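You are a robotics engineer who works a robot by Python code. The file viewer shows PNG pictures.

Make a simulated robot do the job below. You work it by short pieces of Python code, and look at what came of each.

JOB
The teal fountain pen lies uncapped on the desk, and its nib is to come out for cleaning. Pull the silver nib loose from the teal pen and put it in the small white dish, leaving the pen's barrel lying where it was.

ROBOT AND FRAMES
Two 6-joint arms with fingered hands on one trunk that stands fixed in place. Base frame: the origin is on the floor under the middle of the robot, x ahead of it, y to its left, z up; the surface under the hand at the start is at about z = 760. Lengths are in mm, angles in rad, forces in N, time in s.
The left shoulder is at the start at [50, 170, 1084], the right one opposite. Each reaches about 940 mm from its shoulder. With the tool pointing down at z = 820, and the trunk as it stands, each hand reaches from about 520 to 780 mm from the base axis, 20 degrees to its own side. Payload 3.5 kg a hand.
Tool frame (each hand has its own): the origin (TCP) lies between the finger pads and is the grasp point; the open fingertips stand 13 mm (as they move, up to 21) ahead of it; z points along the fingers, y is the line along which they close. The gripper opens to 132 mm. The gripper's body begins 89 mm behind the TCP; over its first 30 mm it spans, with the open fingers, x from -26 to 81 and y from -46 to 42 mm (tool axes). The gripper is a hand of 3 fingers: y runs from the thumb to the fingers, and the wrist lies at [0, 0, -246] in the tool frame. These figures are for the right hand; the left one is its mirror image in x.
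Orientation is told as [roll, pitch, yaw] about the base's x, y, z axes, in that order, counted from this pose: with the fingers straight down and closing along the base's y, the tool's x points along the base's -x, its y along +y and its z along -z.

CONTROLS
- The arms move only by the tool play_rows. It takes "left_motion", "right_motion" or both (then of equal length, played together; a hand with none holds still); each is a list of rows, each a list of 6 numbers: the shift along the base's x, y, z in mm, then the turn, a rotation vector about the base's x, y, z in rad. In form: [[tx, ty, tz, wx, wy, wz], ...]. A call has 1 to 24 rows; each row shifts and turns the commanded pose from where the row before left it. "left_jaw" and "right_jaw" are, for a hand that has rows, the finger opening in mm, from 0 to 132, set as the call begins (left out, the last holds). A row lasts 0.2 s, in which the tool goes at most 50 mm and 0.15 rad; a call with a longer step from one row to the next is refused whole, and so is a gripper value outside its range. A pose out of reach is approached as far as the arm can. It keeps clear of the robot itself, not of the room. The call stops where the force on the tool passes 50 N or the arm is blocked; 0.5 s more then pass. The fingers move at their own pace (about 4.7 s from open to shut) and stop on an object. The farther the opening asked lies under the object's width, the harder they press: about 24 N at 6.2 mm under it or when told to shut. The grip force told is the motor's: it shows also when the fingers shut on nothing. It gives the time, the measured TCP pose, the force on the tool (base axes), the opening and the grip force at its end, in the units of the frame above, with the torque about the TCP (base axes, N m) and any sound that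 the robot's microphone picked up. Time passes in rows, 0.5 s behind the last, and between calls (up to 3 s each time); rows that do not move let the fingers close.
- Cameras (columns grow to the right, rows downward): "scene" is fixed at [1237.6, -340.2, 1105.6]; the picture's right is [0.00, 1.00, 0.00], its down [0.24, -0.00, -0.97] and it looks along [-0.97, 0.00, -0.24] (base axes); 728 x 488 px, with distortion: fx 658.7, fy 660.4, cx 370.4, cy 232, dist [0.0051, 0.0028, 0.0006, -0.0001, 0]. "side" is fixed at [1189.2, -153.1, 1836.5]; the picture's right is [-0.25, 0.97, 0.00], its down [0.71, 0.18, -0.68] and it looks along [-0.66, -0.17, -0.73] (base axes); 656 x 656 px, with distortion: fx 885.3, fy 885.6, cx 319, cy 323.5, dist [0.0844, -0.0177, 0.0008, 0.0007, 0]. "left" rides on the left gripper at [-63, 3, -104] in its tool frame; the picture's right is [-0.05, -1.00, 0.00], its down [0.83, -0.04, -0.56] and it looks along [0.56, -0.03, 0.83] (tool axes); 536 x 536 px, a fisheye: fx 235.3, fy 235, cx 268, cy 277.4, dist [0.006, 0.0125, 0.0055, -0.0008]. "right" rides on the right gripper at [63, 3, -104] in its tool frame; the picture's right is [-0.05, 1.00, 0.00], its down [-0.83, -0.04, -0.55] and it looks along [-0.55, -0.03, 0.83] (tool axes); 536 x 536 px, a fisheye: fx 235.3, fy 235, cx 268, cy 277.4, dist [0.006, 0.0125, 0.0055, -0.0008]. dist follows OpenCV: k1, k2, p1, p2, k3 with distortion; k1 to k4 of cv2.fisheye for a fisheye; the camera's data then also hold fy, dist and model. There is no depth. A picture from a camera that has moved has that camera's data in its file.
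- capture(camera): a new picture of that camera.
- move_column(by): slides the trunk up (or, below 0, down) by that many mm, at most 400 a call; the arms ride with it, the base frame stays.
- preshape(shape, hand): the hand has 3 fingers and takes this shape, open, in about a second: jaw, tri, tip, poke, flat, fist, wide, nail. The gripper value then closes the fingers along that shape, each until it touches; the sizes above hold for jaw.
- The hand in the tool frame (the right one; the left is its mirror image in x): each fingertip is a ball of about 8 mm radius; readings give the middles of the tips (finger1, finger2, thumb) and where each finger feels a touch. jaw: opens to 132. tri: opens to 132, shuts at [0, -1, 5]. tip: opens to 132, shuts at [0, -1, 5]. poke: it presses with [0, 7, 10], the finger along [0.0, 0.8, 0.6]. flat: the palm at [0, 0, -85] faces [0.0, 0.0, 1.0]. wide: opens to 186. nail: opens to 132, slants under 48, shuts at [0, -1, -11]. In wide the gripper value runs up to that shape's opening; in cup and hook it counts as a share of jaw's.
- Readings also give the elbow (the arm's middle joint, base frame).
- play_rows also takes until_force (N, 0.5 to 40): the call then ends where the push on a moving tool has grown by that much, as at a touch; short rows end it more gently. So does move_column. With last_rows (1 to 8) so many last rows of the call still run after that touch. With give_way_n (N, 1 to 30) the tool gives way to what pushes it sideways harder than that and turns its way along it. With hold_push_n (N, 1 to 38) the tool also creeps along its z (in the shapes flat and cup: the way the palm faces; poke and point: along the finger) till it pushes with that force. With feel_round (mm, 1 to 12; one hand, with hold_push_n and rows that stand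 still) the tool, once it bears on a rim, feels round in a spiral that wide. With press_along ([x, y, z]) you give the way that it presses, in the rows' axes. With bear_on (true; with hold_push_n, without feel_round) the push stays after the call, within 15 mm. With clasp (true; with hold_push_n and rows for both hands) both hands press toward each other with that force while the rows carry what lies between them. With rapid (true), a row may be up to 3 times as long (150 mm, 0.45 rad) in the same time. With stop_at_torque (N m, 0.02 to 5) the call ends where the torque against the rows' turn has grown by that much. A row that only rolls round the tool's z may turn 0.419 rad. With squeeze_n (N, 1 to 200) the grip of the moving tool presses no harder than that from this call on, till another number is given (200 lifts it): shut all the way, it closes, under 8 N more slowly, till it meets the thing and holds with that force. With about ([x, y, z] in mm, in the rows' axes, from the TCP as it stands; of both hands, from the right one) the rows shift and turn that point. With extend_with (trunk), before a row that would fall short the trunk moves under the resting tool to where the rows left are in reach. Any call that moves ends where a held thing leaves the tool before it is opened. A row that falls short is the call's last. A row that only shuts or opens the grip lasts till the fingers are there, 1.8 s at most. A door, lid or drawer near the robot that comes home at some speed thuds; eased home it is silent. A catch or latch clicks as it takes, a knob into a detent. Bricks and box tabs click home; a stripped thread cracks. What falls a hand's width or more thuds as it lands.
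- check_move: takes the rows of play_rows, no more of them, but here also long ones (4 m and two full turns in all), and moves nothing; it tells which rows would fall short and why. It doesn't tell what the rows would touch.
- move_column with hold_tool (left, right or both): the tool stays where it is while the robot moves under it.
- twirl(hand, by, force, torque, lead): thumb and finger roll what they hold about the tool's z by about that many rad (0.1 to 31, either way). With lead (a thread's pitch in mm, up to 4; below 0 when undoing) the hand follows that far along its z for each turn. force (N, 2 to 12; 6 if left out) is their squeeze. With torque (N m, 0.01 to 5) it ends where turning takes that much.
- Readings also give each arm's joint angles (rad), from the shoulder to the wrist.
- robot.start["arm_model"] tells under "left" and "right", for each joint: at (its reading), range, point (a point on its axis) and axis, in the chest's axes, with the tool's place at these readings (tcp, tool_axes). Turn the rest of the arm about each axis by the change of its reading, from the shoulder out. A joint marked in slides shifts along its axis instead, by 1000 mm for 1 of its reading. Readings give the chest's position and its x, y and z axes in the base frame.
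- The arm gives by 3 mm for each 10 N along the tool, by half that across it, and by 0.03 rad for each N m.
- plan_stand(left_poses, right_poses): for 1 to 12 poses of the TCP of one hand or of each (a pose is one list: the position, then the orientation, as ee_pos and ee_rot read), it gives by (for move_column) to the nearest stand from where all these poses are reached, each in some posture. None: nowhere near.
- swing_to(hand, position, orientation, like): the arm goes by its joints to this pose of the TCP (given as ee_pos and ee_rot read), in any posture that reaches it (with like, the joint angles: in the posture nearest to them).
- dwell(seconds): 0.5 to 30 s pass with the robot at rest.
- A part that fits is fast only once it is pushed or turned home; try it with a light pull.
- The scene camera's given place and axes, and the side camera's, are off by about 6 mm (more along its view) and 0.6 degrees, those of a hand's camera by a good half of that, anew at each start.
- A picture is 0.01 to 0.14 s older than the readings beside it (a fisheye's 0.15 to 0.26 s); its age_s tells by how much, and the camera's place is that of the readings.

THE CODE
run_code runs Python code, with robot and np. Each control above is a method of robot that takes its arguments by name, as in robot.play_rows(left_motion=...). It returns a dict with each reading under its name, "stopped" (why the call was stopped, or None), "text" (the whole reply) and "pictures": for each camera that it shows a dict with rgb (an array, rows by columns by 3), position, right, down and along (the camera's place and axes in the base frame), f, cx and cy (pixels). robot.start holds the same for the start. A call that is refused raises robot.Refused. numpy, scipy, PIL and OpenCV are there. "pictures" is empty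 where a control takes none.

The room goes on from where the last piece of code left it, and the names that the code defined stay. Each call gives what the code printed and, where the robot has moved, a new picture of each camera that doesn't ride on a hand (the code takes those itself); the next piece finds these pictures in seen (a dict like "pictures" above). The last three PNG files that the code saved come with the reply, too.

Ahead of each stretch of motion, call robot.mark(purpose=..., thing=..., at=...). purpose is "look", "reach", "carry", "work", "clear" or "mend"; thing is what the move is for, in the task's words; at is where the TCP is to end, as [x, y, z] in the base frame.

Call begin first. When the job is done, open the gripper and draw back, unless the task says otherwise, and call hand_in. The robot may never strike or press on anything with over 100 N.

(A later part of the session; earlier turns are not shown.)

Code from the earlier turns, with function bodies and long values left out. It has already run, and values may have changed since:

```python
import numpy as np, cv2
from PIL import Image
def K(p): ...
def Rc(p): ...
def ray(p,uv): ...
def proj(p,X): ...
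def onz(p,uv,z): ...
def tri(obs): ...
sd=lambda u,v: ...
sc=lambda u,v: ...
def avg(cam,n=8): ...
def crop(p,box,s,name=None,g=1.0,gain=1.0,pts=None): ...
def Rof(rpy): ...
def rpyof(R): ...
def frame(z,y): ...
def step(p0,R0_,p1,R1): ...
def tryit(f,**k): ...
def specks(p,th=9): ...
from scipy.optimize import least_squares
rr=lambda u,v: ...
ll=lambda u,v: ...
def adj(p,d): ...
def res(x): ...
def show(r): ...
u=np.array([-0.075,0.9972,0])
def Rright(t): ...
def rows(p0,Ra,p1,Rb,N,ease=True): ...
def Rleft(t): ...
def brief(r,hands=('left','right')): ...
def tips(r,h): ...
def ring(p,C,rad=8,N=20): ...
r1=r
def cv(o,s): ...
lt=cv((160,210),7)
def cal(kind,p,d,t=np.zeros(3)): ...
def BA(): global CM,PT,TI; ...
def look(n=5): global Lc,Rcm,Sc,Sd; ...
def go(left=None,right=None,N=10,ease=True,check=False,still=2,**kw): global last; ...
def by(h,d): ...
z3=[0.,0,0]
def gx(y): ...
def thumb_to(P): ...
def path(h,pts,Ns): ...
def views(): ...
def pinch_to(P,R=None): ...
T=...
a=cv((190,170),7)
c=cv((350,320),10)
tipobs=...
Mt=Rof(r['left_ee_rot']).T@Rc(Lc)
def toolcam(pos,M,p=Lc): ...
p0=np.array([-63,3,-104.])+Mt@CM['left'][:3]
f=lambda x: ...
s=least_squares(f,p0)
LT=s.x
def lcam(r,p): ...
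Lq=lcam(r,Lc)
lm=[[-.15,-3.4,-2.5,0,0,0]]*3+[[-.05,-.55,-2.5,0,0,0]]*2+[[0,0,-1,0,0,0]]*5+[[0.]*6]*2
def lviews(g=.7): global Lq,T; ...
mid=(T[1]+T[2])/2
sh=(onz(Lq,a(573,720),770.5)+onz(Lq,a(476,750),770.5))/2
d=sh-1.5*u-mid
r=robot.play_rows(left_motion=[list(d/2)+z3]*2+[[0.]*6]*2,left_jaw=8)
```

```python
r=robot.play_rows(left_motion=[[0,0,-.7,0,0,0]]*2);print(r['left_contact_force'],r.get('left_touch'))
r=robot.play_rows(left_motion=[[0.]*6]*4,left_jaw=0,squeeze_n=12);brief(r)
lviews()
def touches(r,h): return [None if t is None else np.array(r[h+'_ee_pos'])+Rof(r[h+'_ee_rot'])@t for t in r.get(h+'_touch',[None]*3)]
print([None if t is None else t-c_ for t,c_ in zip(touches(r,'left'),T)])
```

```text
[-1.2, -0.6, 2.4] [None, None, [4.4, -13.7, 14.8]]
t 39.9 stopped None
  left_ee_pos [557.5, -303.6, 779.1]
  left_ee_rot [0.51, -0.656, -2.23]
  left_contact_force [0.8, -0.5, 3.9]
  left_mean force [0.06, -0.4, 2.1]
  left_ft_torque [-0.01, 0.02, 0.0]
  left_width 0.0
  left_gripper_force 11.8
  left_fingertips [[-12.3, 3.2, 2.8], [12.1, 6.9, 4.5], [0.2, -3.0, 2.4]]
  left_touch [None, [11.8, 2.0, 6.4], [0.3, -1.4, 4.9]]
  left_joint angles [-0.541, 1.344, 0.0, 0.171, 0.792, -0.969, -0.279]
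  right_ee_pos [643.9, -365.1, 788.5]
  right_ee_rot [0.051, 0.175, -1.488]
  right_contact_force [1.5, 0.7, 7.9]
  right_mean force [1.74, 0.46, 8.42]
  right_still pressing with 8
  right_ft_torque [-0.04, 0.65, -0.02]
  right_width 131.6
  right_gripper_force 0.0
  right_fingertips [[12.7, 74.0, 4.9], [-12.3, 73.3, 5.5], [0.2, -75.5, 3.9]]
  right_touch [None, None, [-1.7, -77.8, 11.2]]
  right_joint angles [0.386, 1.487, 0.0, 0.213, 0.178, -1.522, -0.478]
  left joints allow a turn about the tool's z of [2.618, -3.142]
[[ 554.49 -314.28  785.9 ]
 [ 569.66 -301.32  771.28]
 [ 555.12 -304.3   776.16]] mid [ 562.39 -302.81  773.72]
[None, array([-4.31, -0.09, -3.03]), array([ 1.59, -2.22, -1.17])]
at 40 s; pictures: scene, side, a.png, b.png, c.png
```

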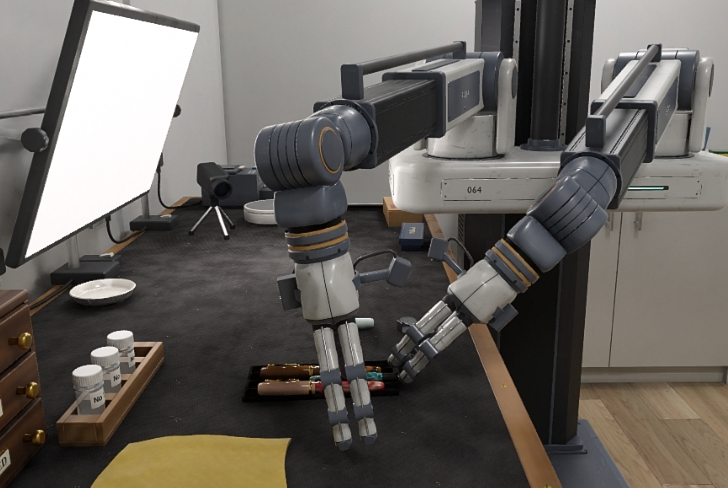

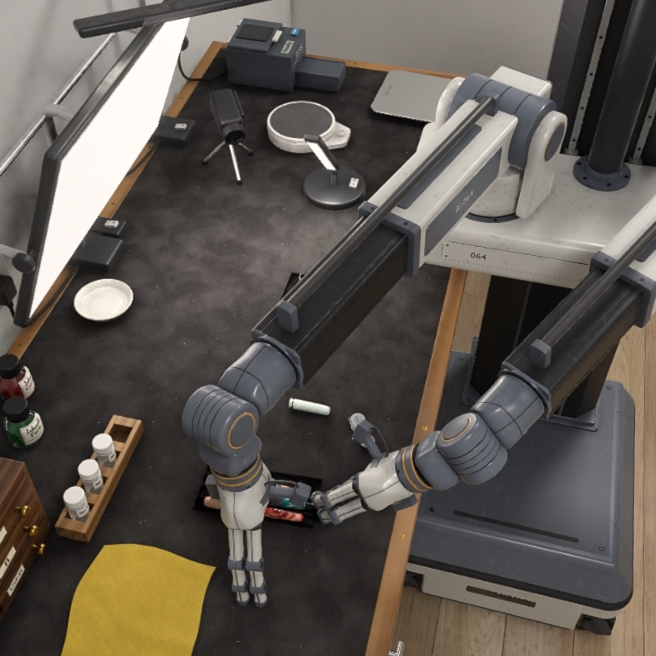

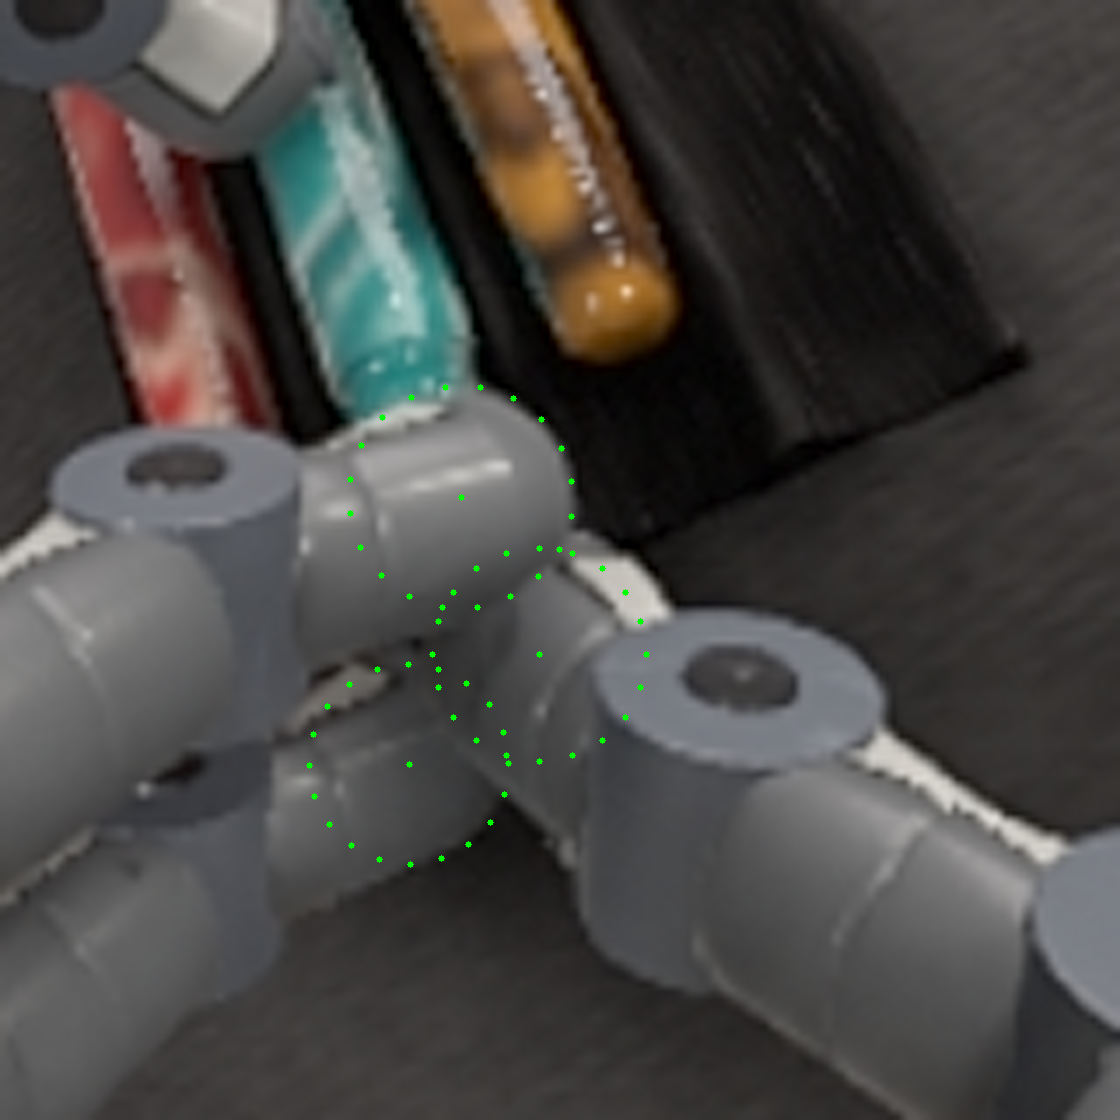

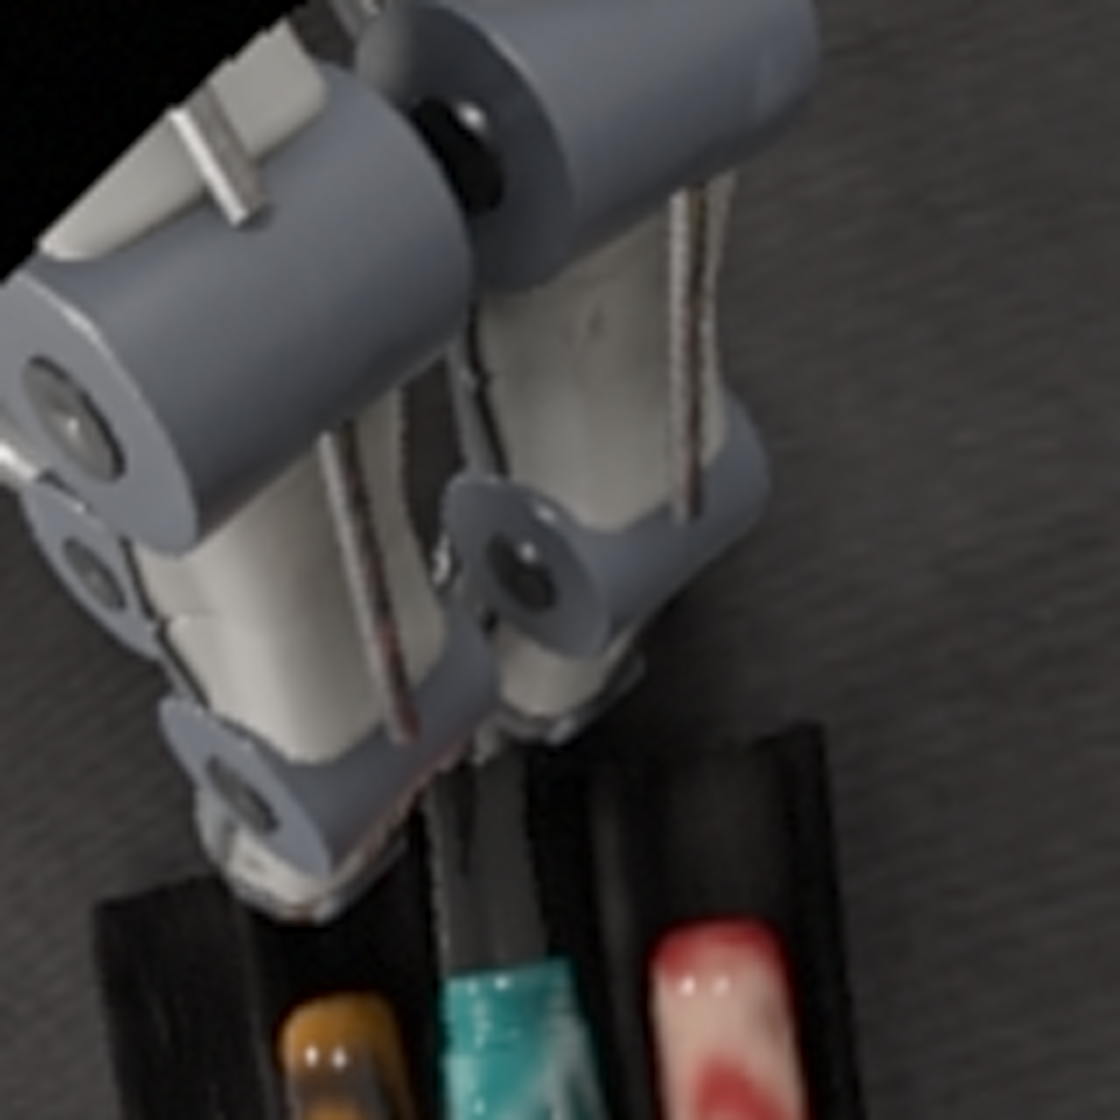

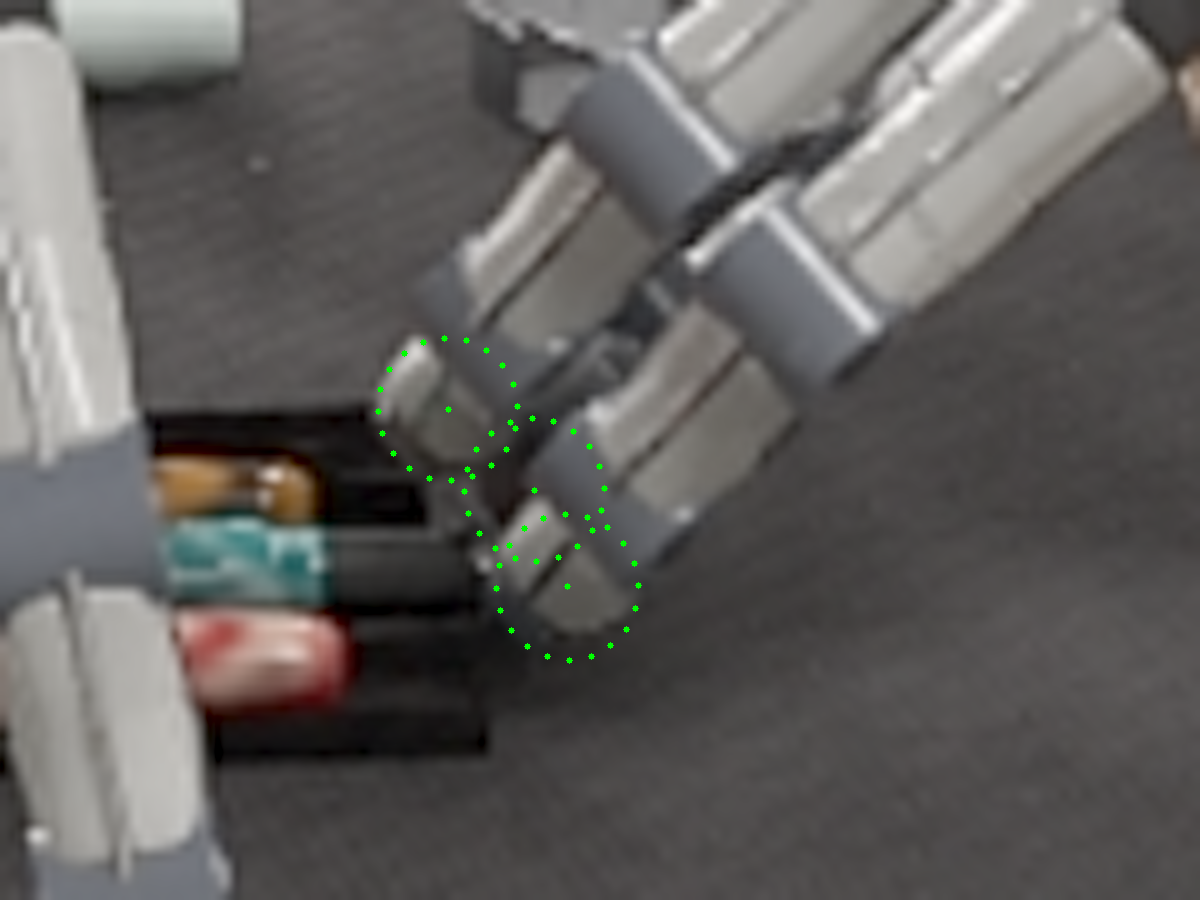

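```python
look(10)
crop(Lc,(235,255,295,315),16,'a.png',g=.5,gain=1.6)
crop(Rcm,(105,125,165,185),16,'b.png',g=.5,gain=1.6)
A_=crop(Sc,(380,355,430,392),20,g=.5,gain=1.6);B_=crop(Sd,(300,490,337,527),20,g=.5,gain=1.6)
Image.fromarray(np.hstack([A_,B_])).save('c.png')
```

```text
at 40 s; pictures: a.png, b.png, c.png
```

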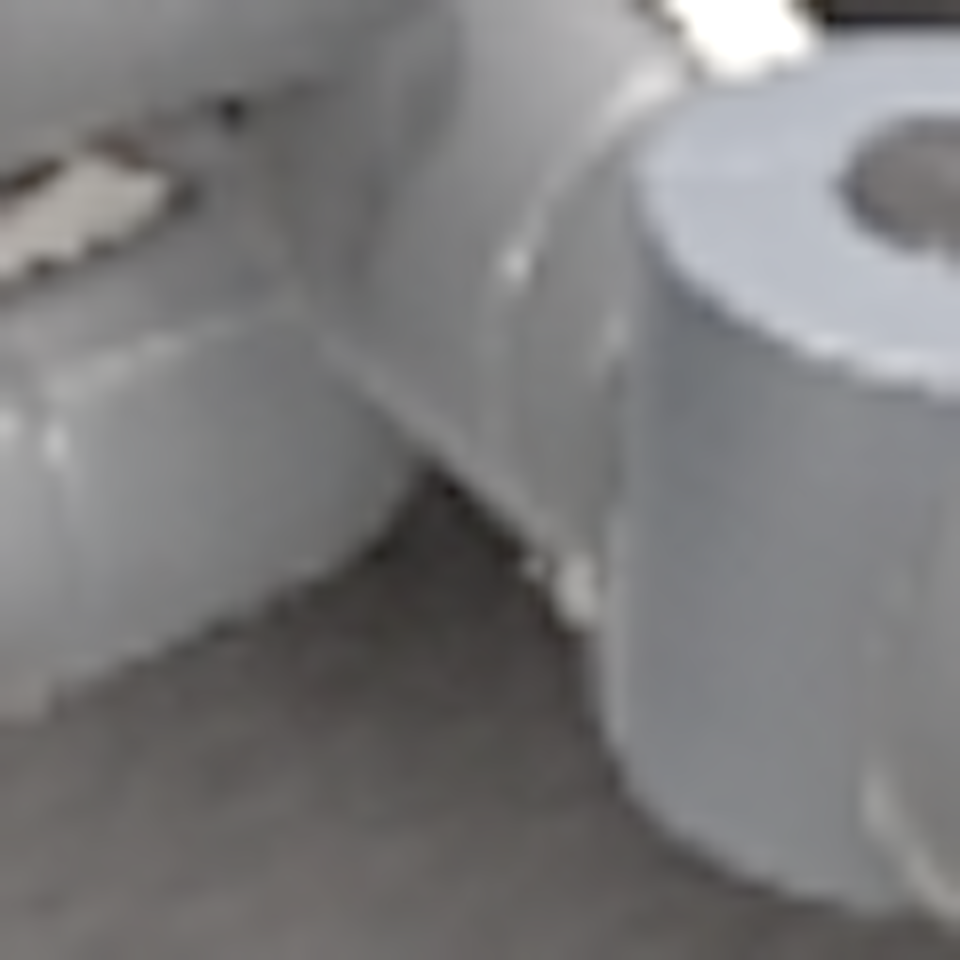

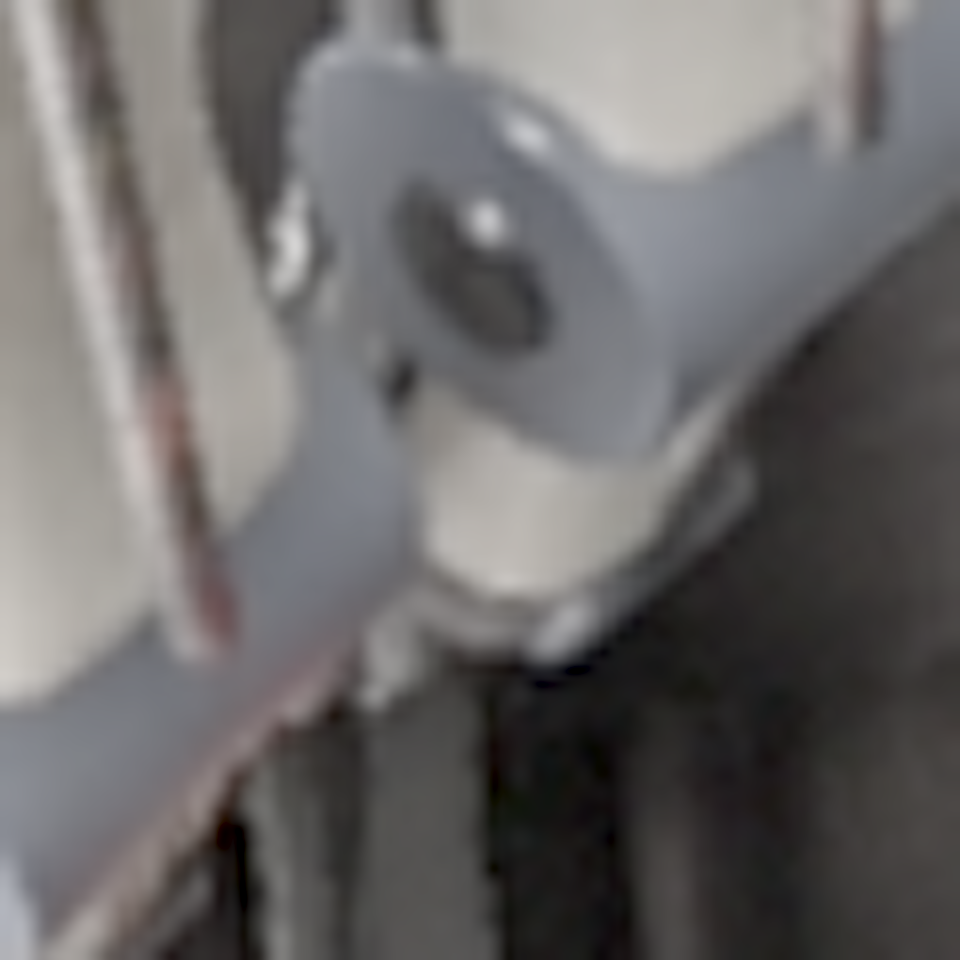

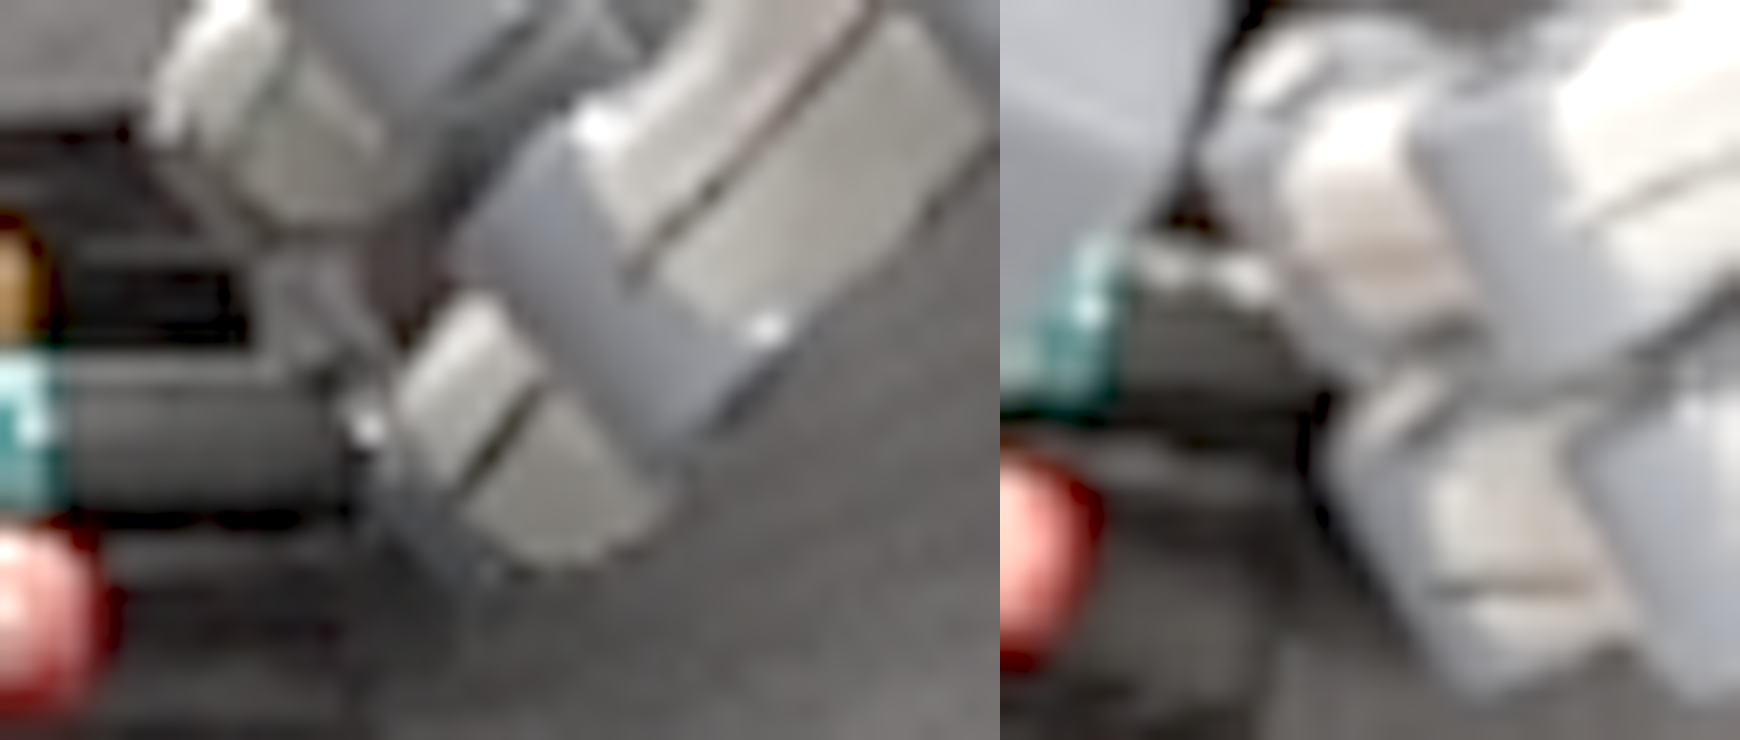

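```python
robot.mark(purpose='work',thing='silver nib',at=list(map(float,np.array(r['left_ee_pos'])+30*u)))
r=robot.play_rows(left_motion=[list(1.0*u)+z3]*6+[[0.]*6]*2,until_force=7);brief(r)
lviews()
```

```text
t 41.8 stopped None
  left_ee_pos [558.2, -299.6, 779.1]
  left_ee_rot [0.508, -0.658, -2.229]
  left_contact_force [-1.0, -2.4, 3.1]
  left_mean force [-0.55, -1.64, 2.49]
  left_ft_torque [-0.03, -0.01, -0.04]
  left_width 0.0
  left_gripper_force 12.1
  left_fingertips [[-12.3, 3.2, 2.8], [12.0, 6.3, 4.5], [0.2, -3.0, 2.4]]
  left_touch [None, [8.9, 0.7, 7.2], None]
  left_joint angles [-0.534, 1.342, 0.0, 0.168, 0.796, -0.974, -0.288]
  right_ee_pos [644.0, -364.9, 788.5]
  right_ee_rot [0.051, 0.175, -1.489]
  right_contact_force [1.9, 0.9, 8.9]
  right_mean force [1.78, 0.75, 8.79]
  right_still pressing with 8
  right_ft_torque [-0.04, 0.68, -0.07]
  right_width 132.0
  right_gripper_force 0.0
  right_fingertips [[12.7, 74.0, 4.9], [-12.3, 73.3, 5.5], [0.2, -75.5, 3.9]]
  right_touch [None, None, [-1.3, -77.8, 10.4]]
  right_joint angles [0.386, 1.487, 0.0, 0.213, 0.178, -1.522, -0.476]
  left joints allow a turn about the tool's z of [2.618, -3.316]
  heard pop
[[ 555.2  -310.27  785.92]
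 [ 569.77 -297.21  771.08]
 [ 555.82 -300.31  776.16]] mid [ 562.79 -298.76  773.62]
at 42 s; pictures: scene, side, a.png, b.png, c.png
```

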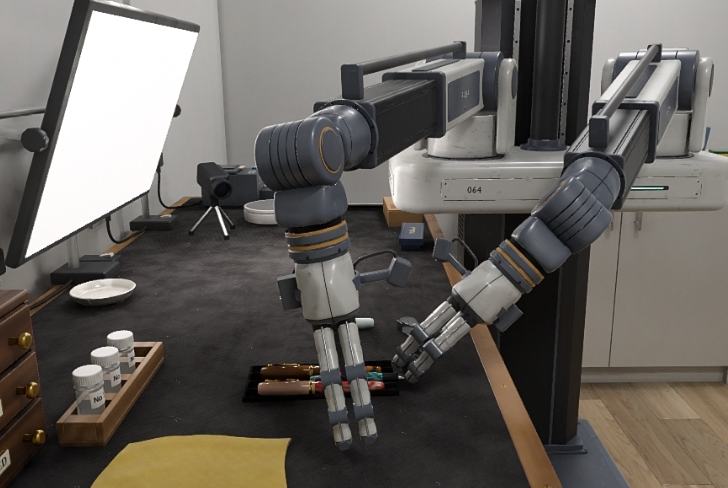

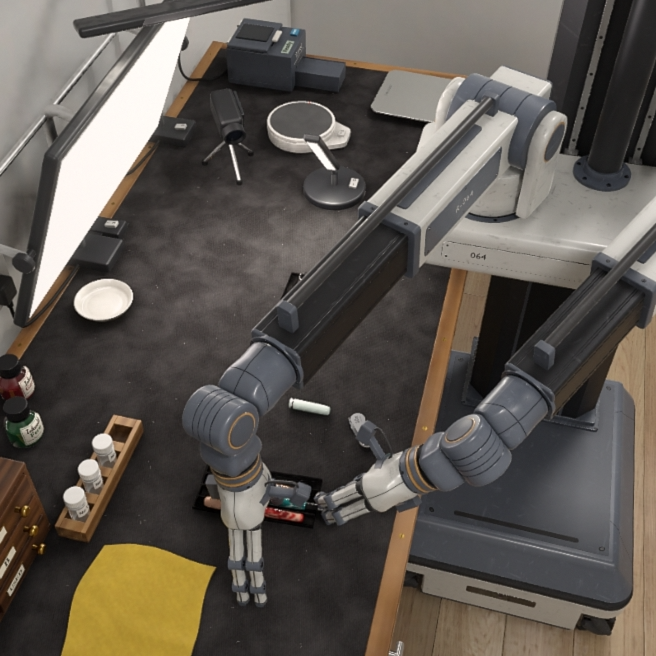

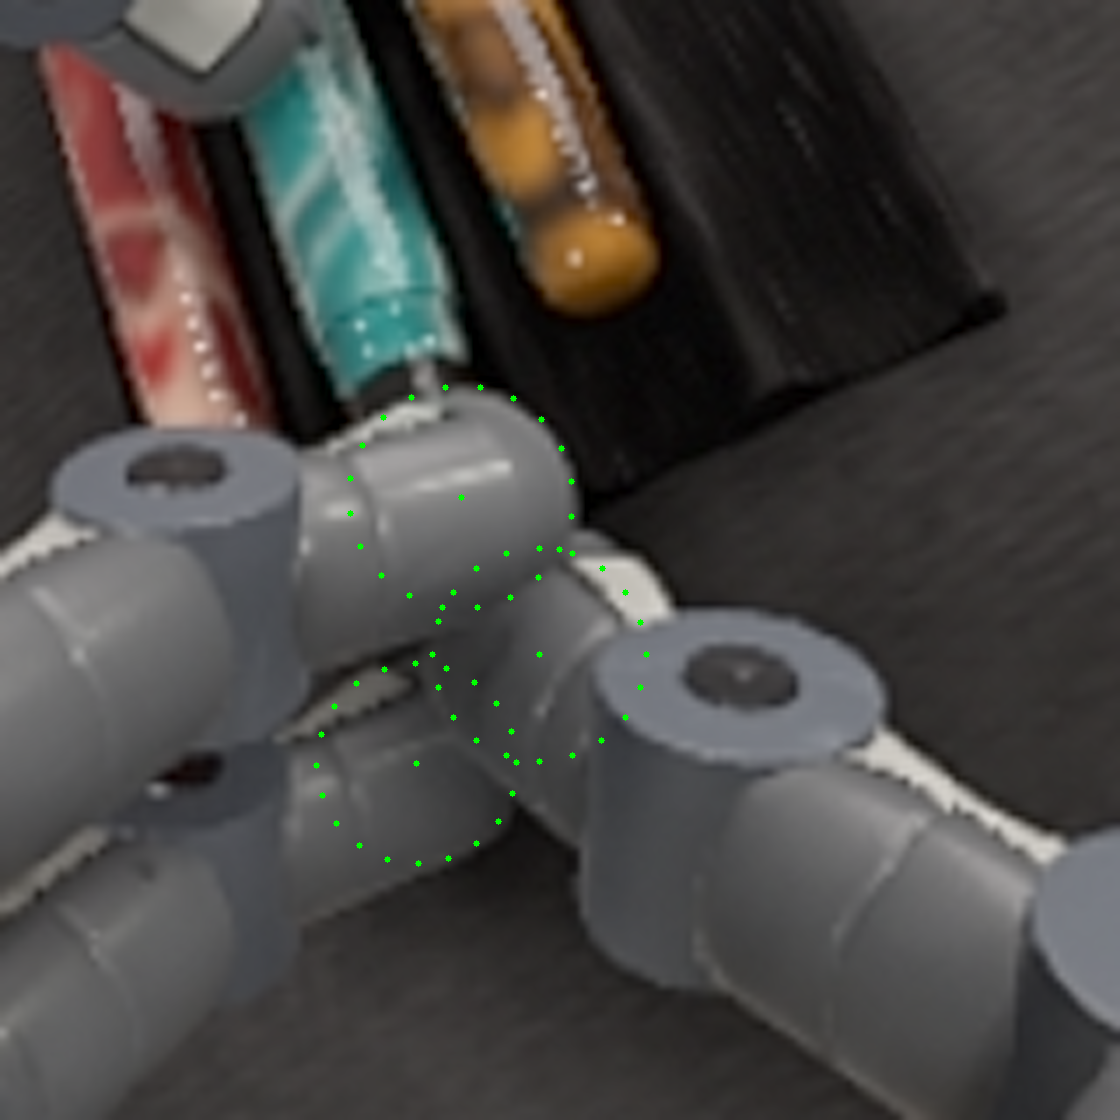

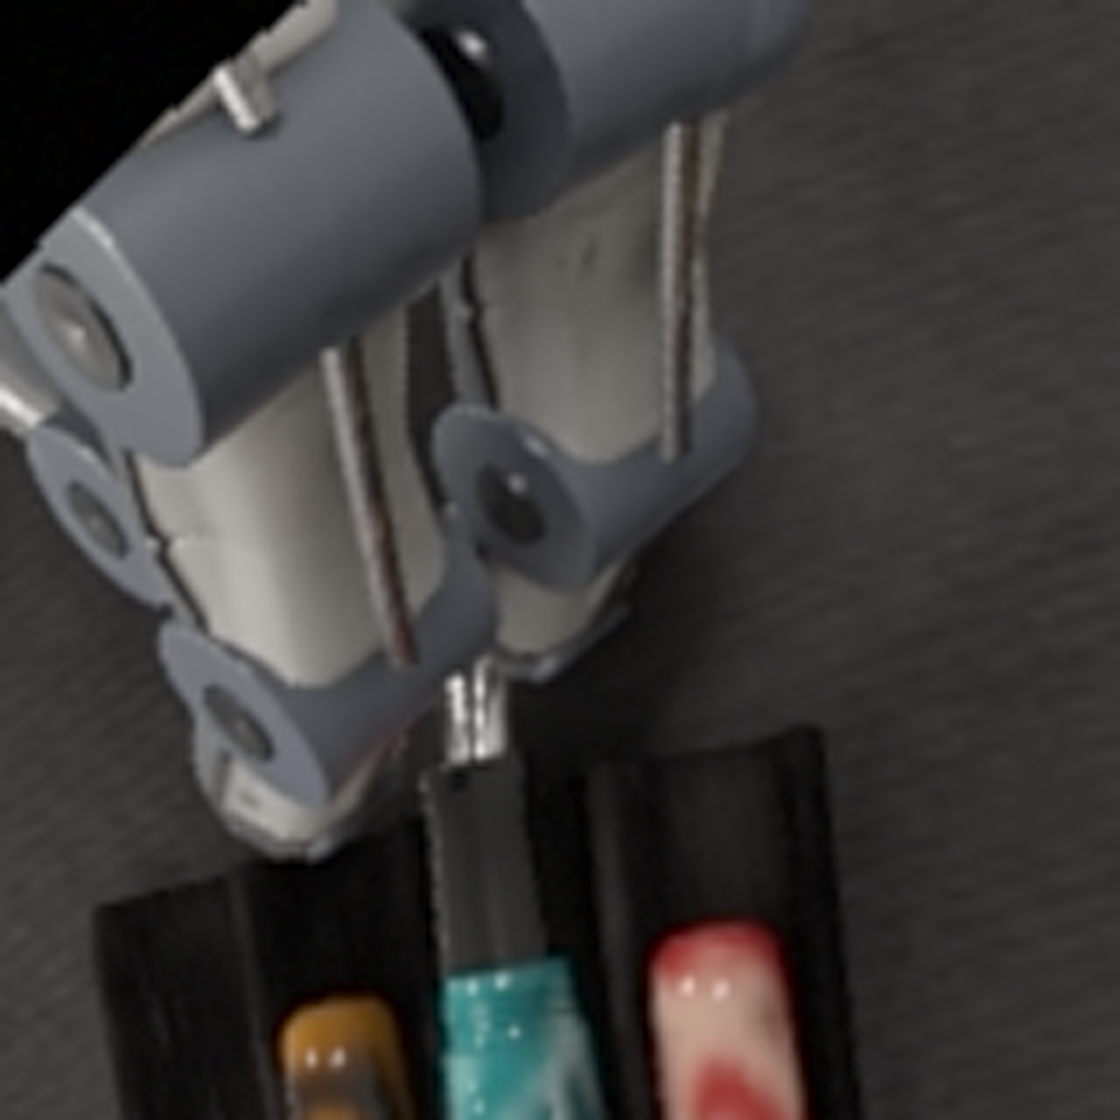

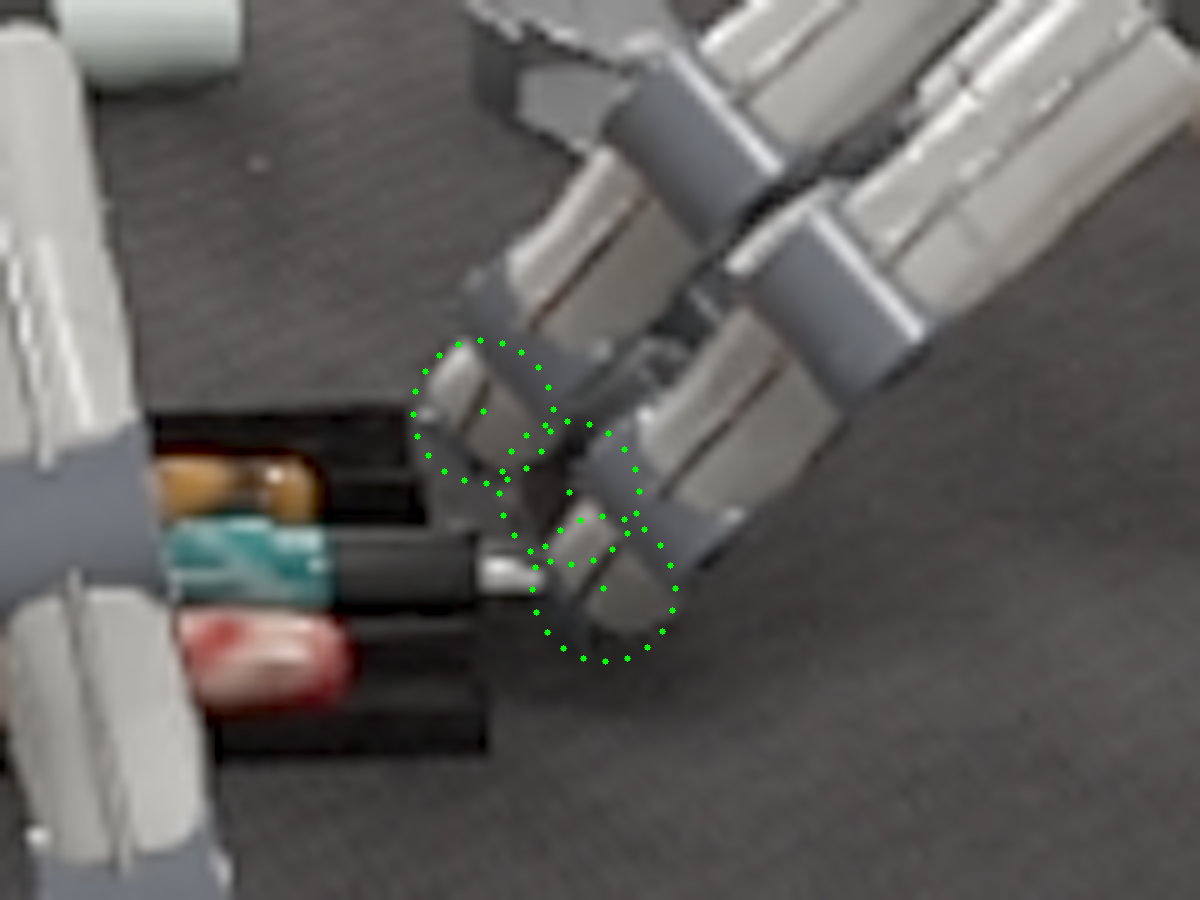

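```python
Rprev,Sprev=Rcm,Sc
r=robot.play_rows(left_motion=[list(0.7*u+[0,0,.35])+z3]*2+[list(1.3*u)+z3]*3+[[0.]*6]*2,until_force=6);brief(r)
lviews()
Image.fromarray(np.hstack([crop(Rprev,(100,110,150,190),12,g=.5,gain=1.5),crop(Rcm,(100,110,150,190),12,g=.5,gain=1.5)])).save('b.png')
Image.fromarray(np.vstack([crop(Sprev,(378,360,438,390),18,g=.5,gain=1.5),crop(Sc,(378,360,438,390),18,g=.5,gain=1.5)])).save('c.png')
```

```text
t 43.4 stopped None
  left_ee_pos [557.2, -294.3, 778.8]
  left_ee_rot [0.505, -0.656, -2.23]
  left_contact_force [0.5, -0.1, 1.7]
  left_mean force [0.62, -1.0, 1.41]
  left_ft_torque [0.0, -0.06, 0.0]
  left_width 0.0
  left_gripper_force 5.3
  left_fingertips [[-11.2, 4.6, 4.2], [12.3, 5.0, 5.4], [0.9, -4.3, 3.0]]
  left_touch [None, [9.3, 0.7, 9.7], None]
  left_joint angles [-0.525, 1.34, 0.0, 0.164, 0.796, -0.977, -0.295]
  right_ee_pos [644.1, -364.9, 788.4]
  right_ee_rot [0.051, 0.175, -1.489]
  right_contact_force [1.6, 0.4, 7.8]
  right_mean force [1.75, 0.59, 8.41]
  right_still pressing with 8
  right_ft_torque [-0.04, 0.65, -0.07]
  right_width 132.0
  right_gripper_force 0.0
  right_fingertips [[12.7, 74.0, 4.9], [-12.3, 73.3, 5.5], [0.2, -75.5, 3.9]]
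  right_touch [None, None, [-2.4, -78.2, 10.6]]
  right_joint angles [0.386, 1.487, 0.0, 0.213, 0.18, -1.522, -0.476]
  left joints allow a turn about the tool's z of [2.618, -3.316]
[[ 556.01 -305.73  784.48]
 [ 567.83 -291.99  769.47]
 [ 554.05 -294.59  774.52]] mid [ 560.94 -293.29  772.  ]
at 43 s; pictures: scene, side, a.png, b.png, c.png
```

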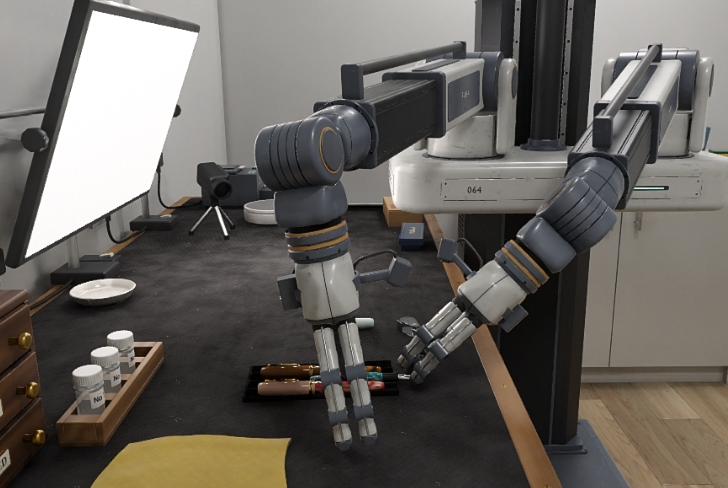

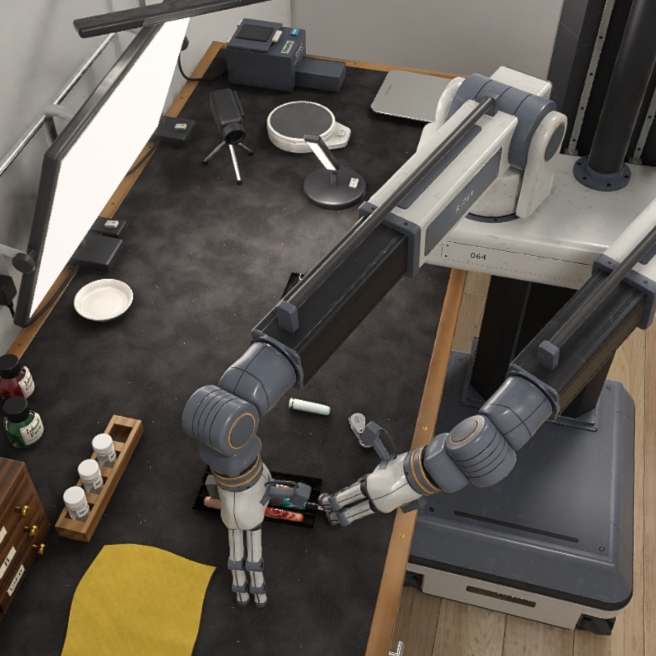

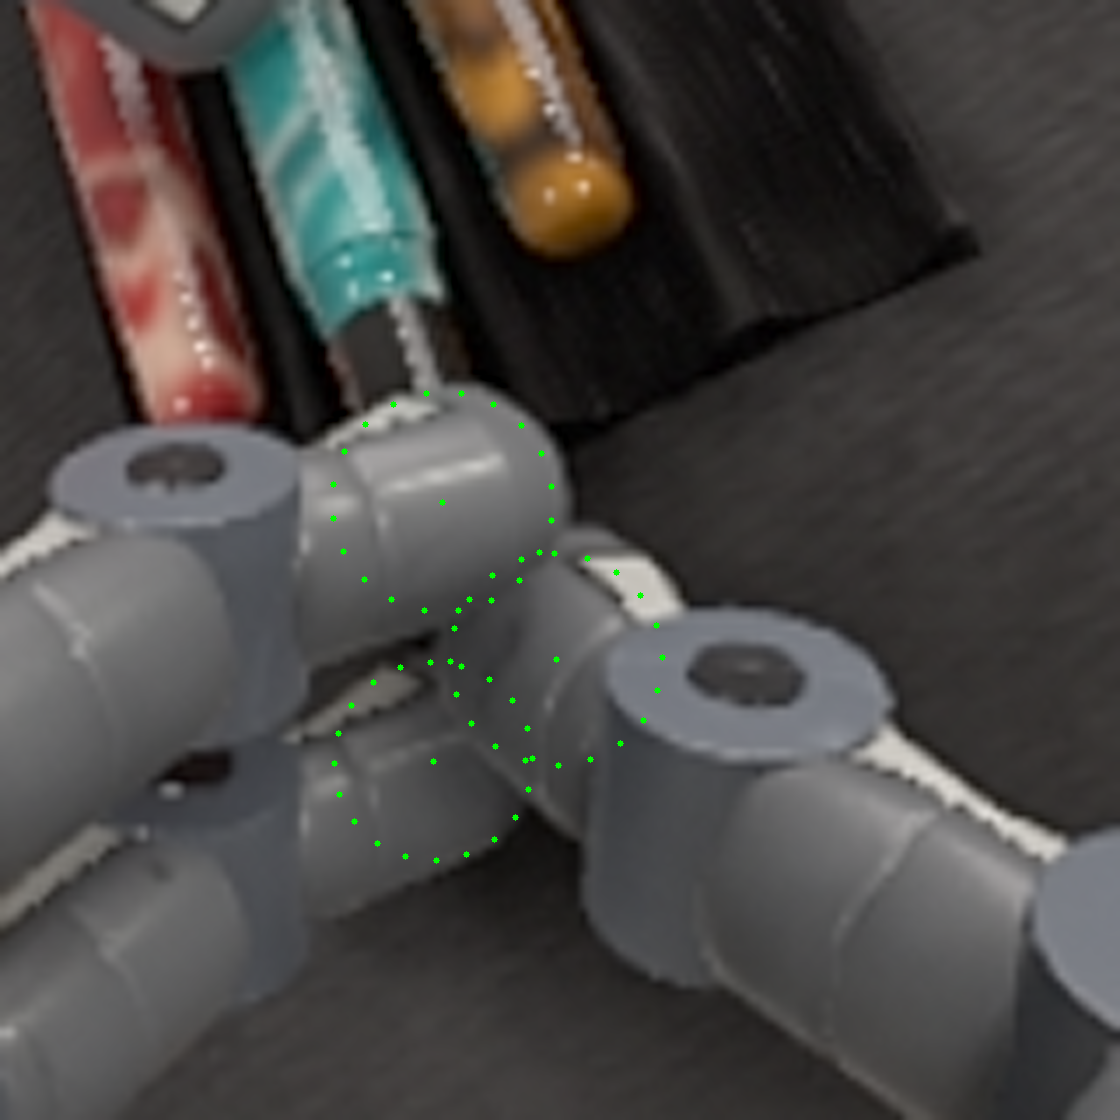

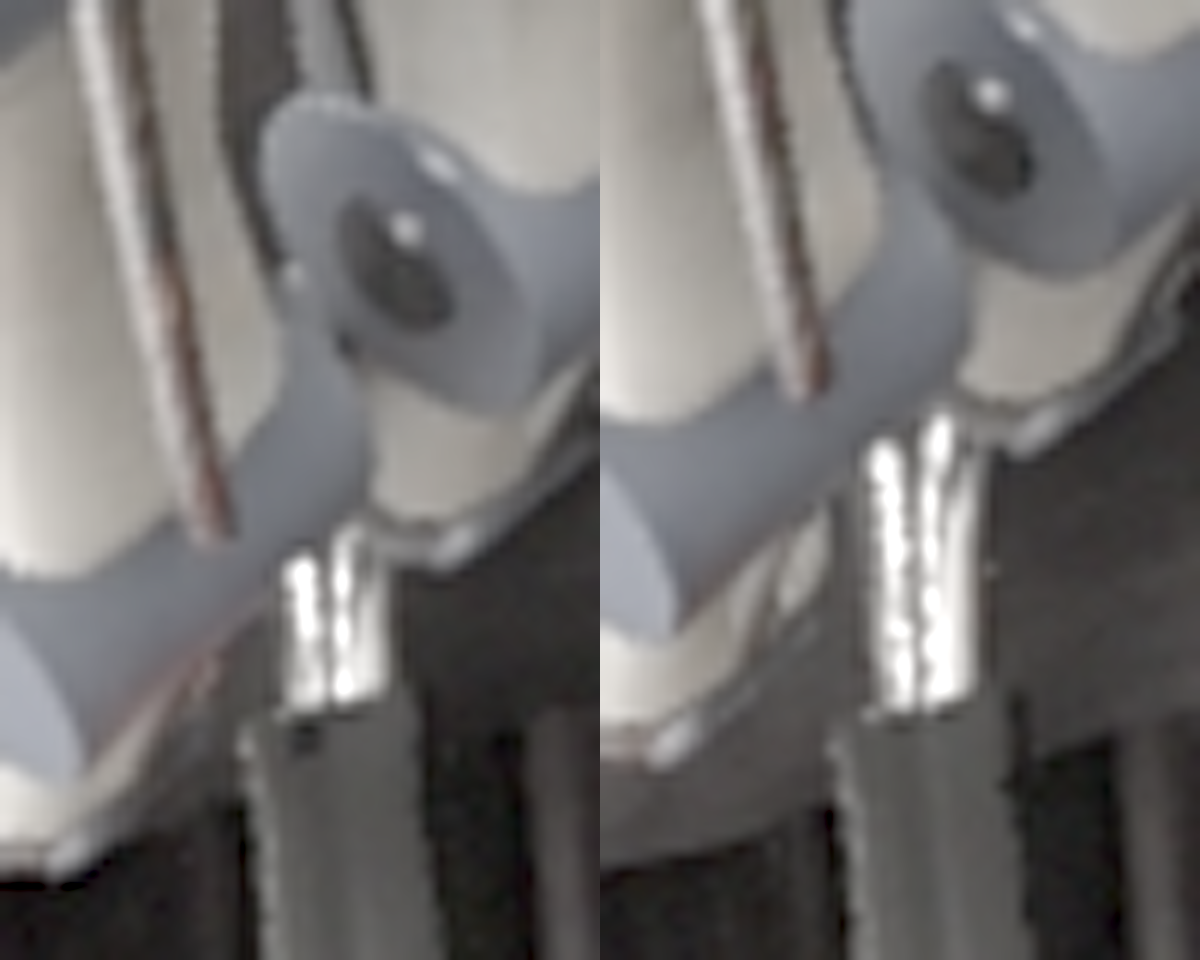

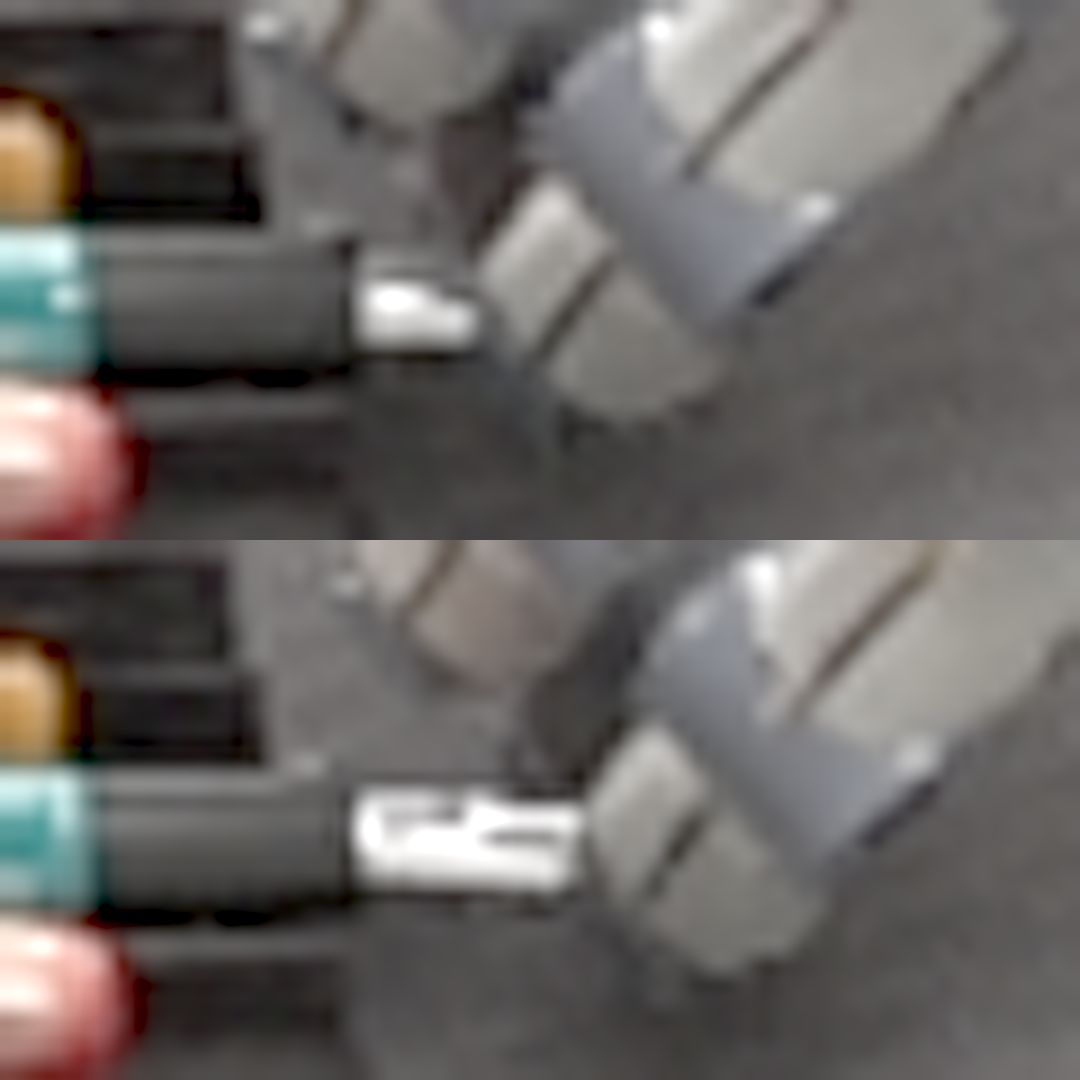

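```python
Rprev,Sprev=Rcm,Sc
r=robot.play_rows(left_motion=[list(1.4*u)+z3]*5+[[0.]*6]*2,until_force=6);brief(r,['left'])
lviews()
Image.fromarray(np.hstack([crop(Rprev,(100,100,150,180),12,g=.5,gain=1.5),crop(Rcm,(100,100,150,180),12,g=.5,gain=1.5)])).save('b.png')
Image.fromarray(np.vstack([crop(Sprev,(378,360,438,390),18,g=.5,gain=1.5),crop(Sc,(378,360,438,390),18,g=.5,gain=1.5)])).save('c.png')
```

```text
t 46.0 stopped None
  left_ee_pos [556.8, -285.6, 778.7]
  left_ee_rot [0.508, -0.657, -2.228]
  left_contact_force [0.8, 0.4, 2.8]
  left_mean force [0.18, -0.15, 1.58]
  left_ft_torque [-0.01, -0.05, 0.0]
  left_width 0.0
  left_gripper_force 8.8
  left_fingertips [[-11.2, 4.6, 4.2], [11.6, 2.2, 5.1], [0.9, -4.3, 3.0]]
  left_touch [None, [16.0, -0.2, 13.0], None]
  left_joint angles [-0.517, 1.339, 0.0, 0.161, 0.799, -0.983, -0.305]
  left joints allow a turn about the tool's z of [2.618, -3.316]
[[ 555.65 -297.02  784.41]
 [ 564.63 -282.65  768.93]
 [ 553.66 -285.91  774.42]] mid [ 559.15 -284.28  771.68]
at 46 s; pictures: scene, side, a.png, b.png, c.png
```

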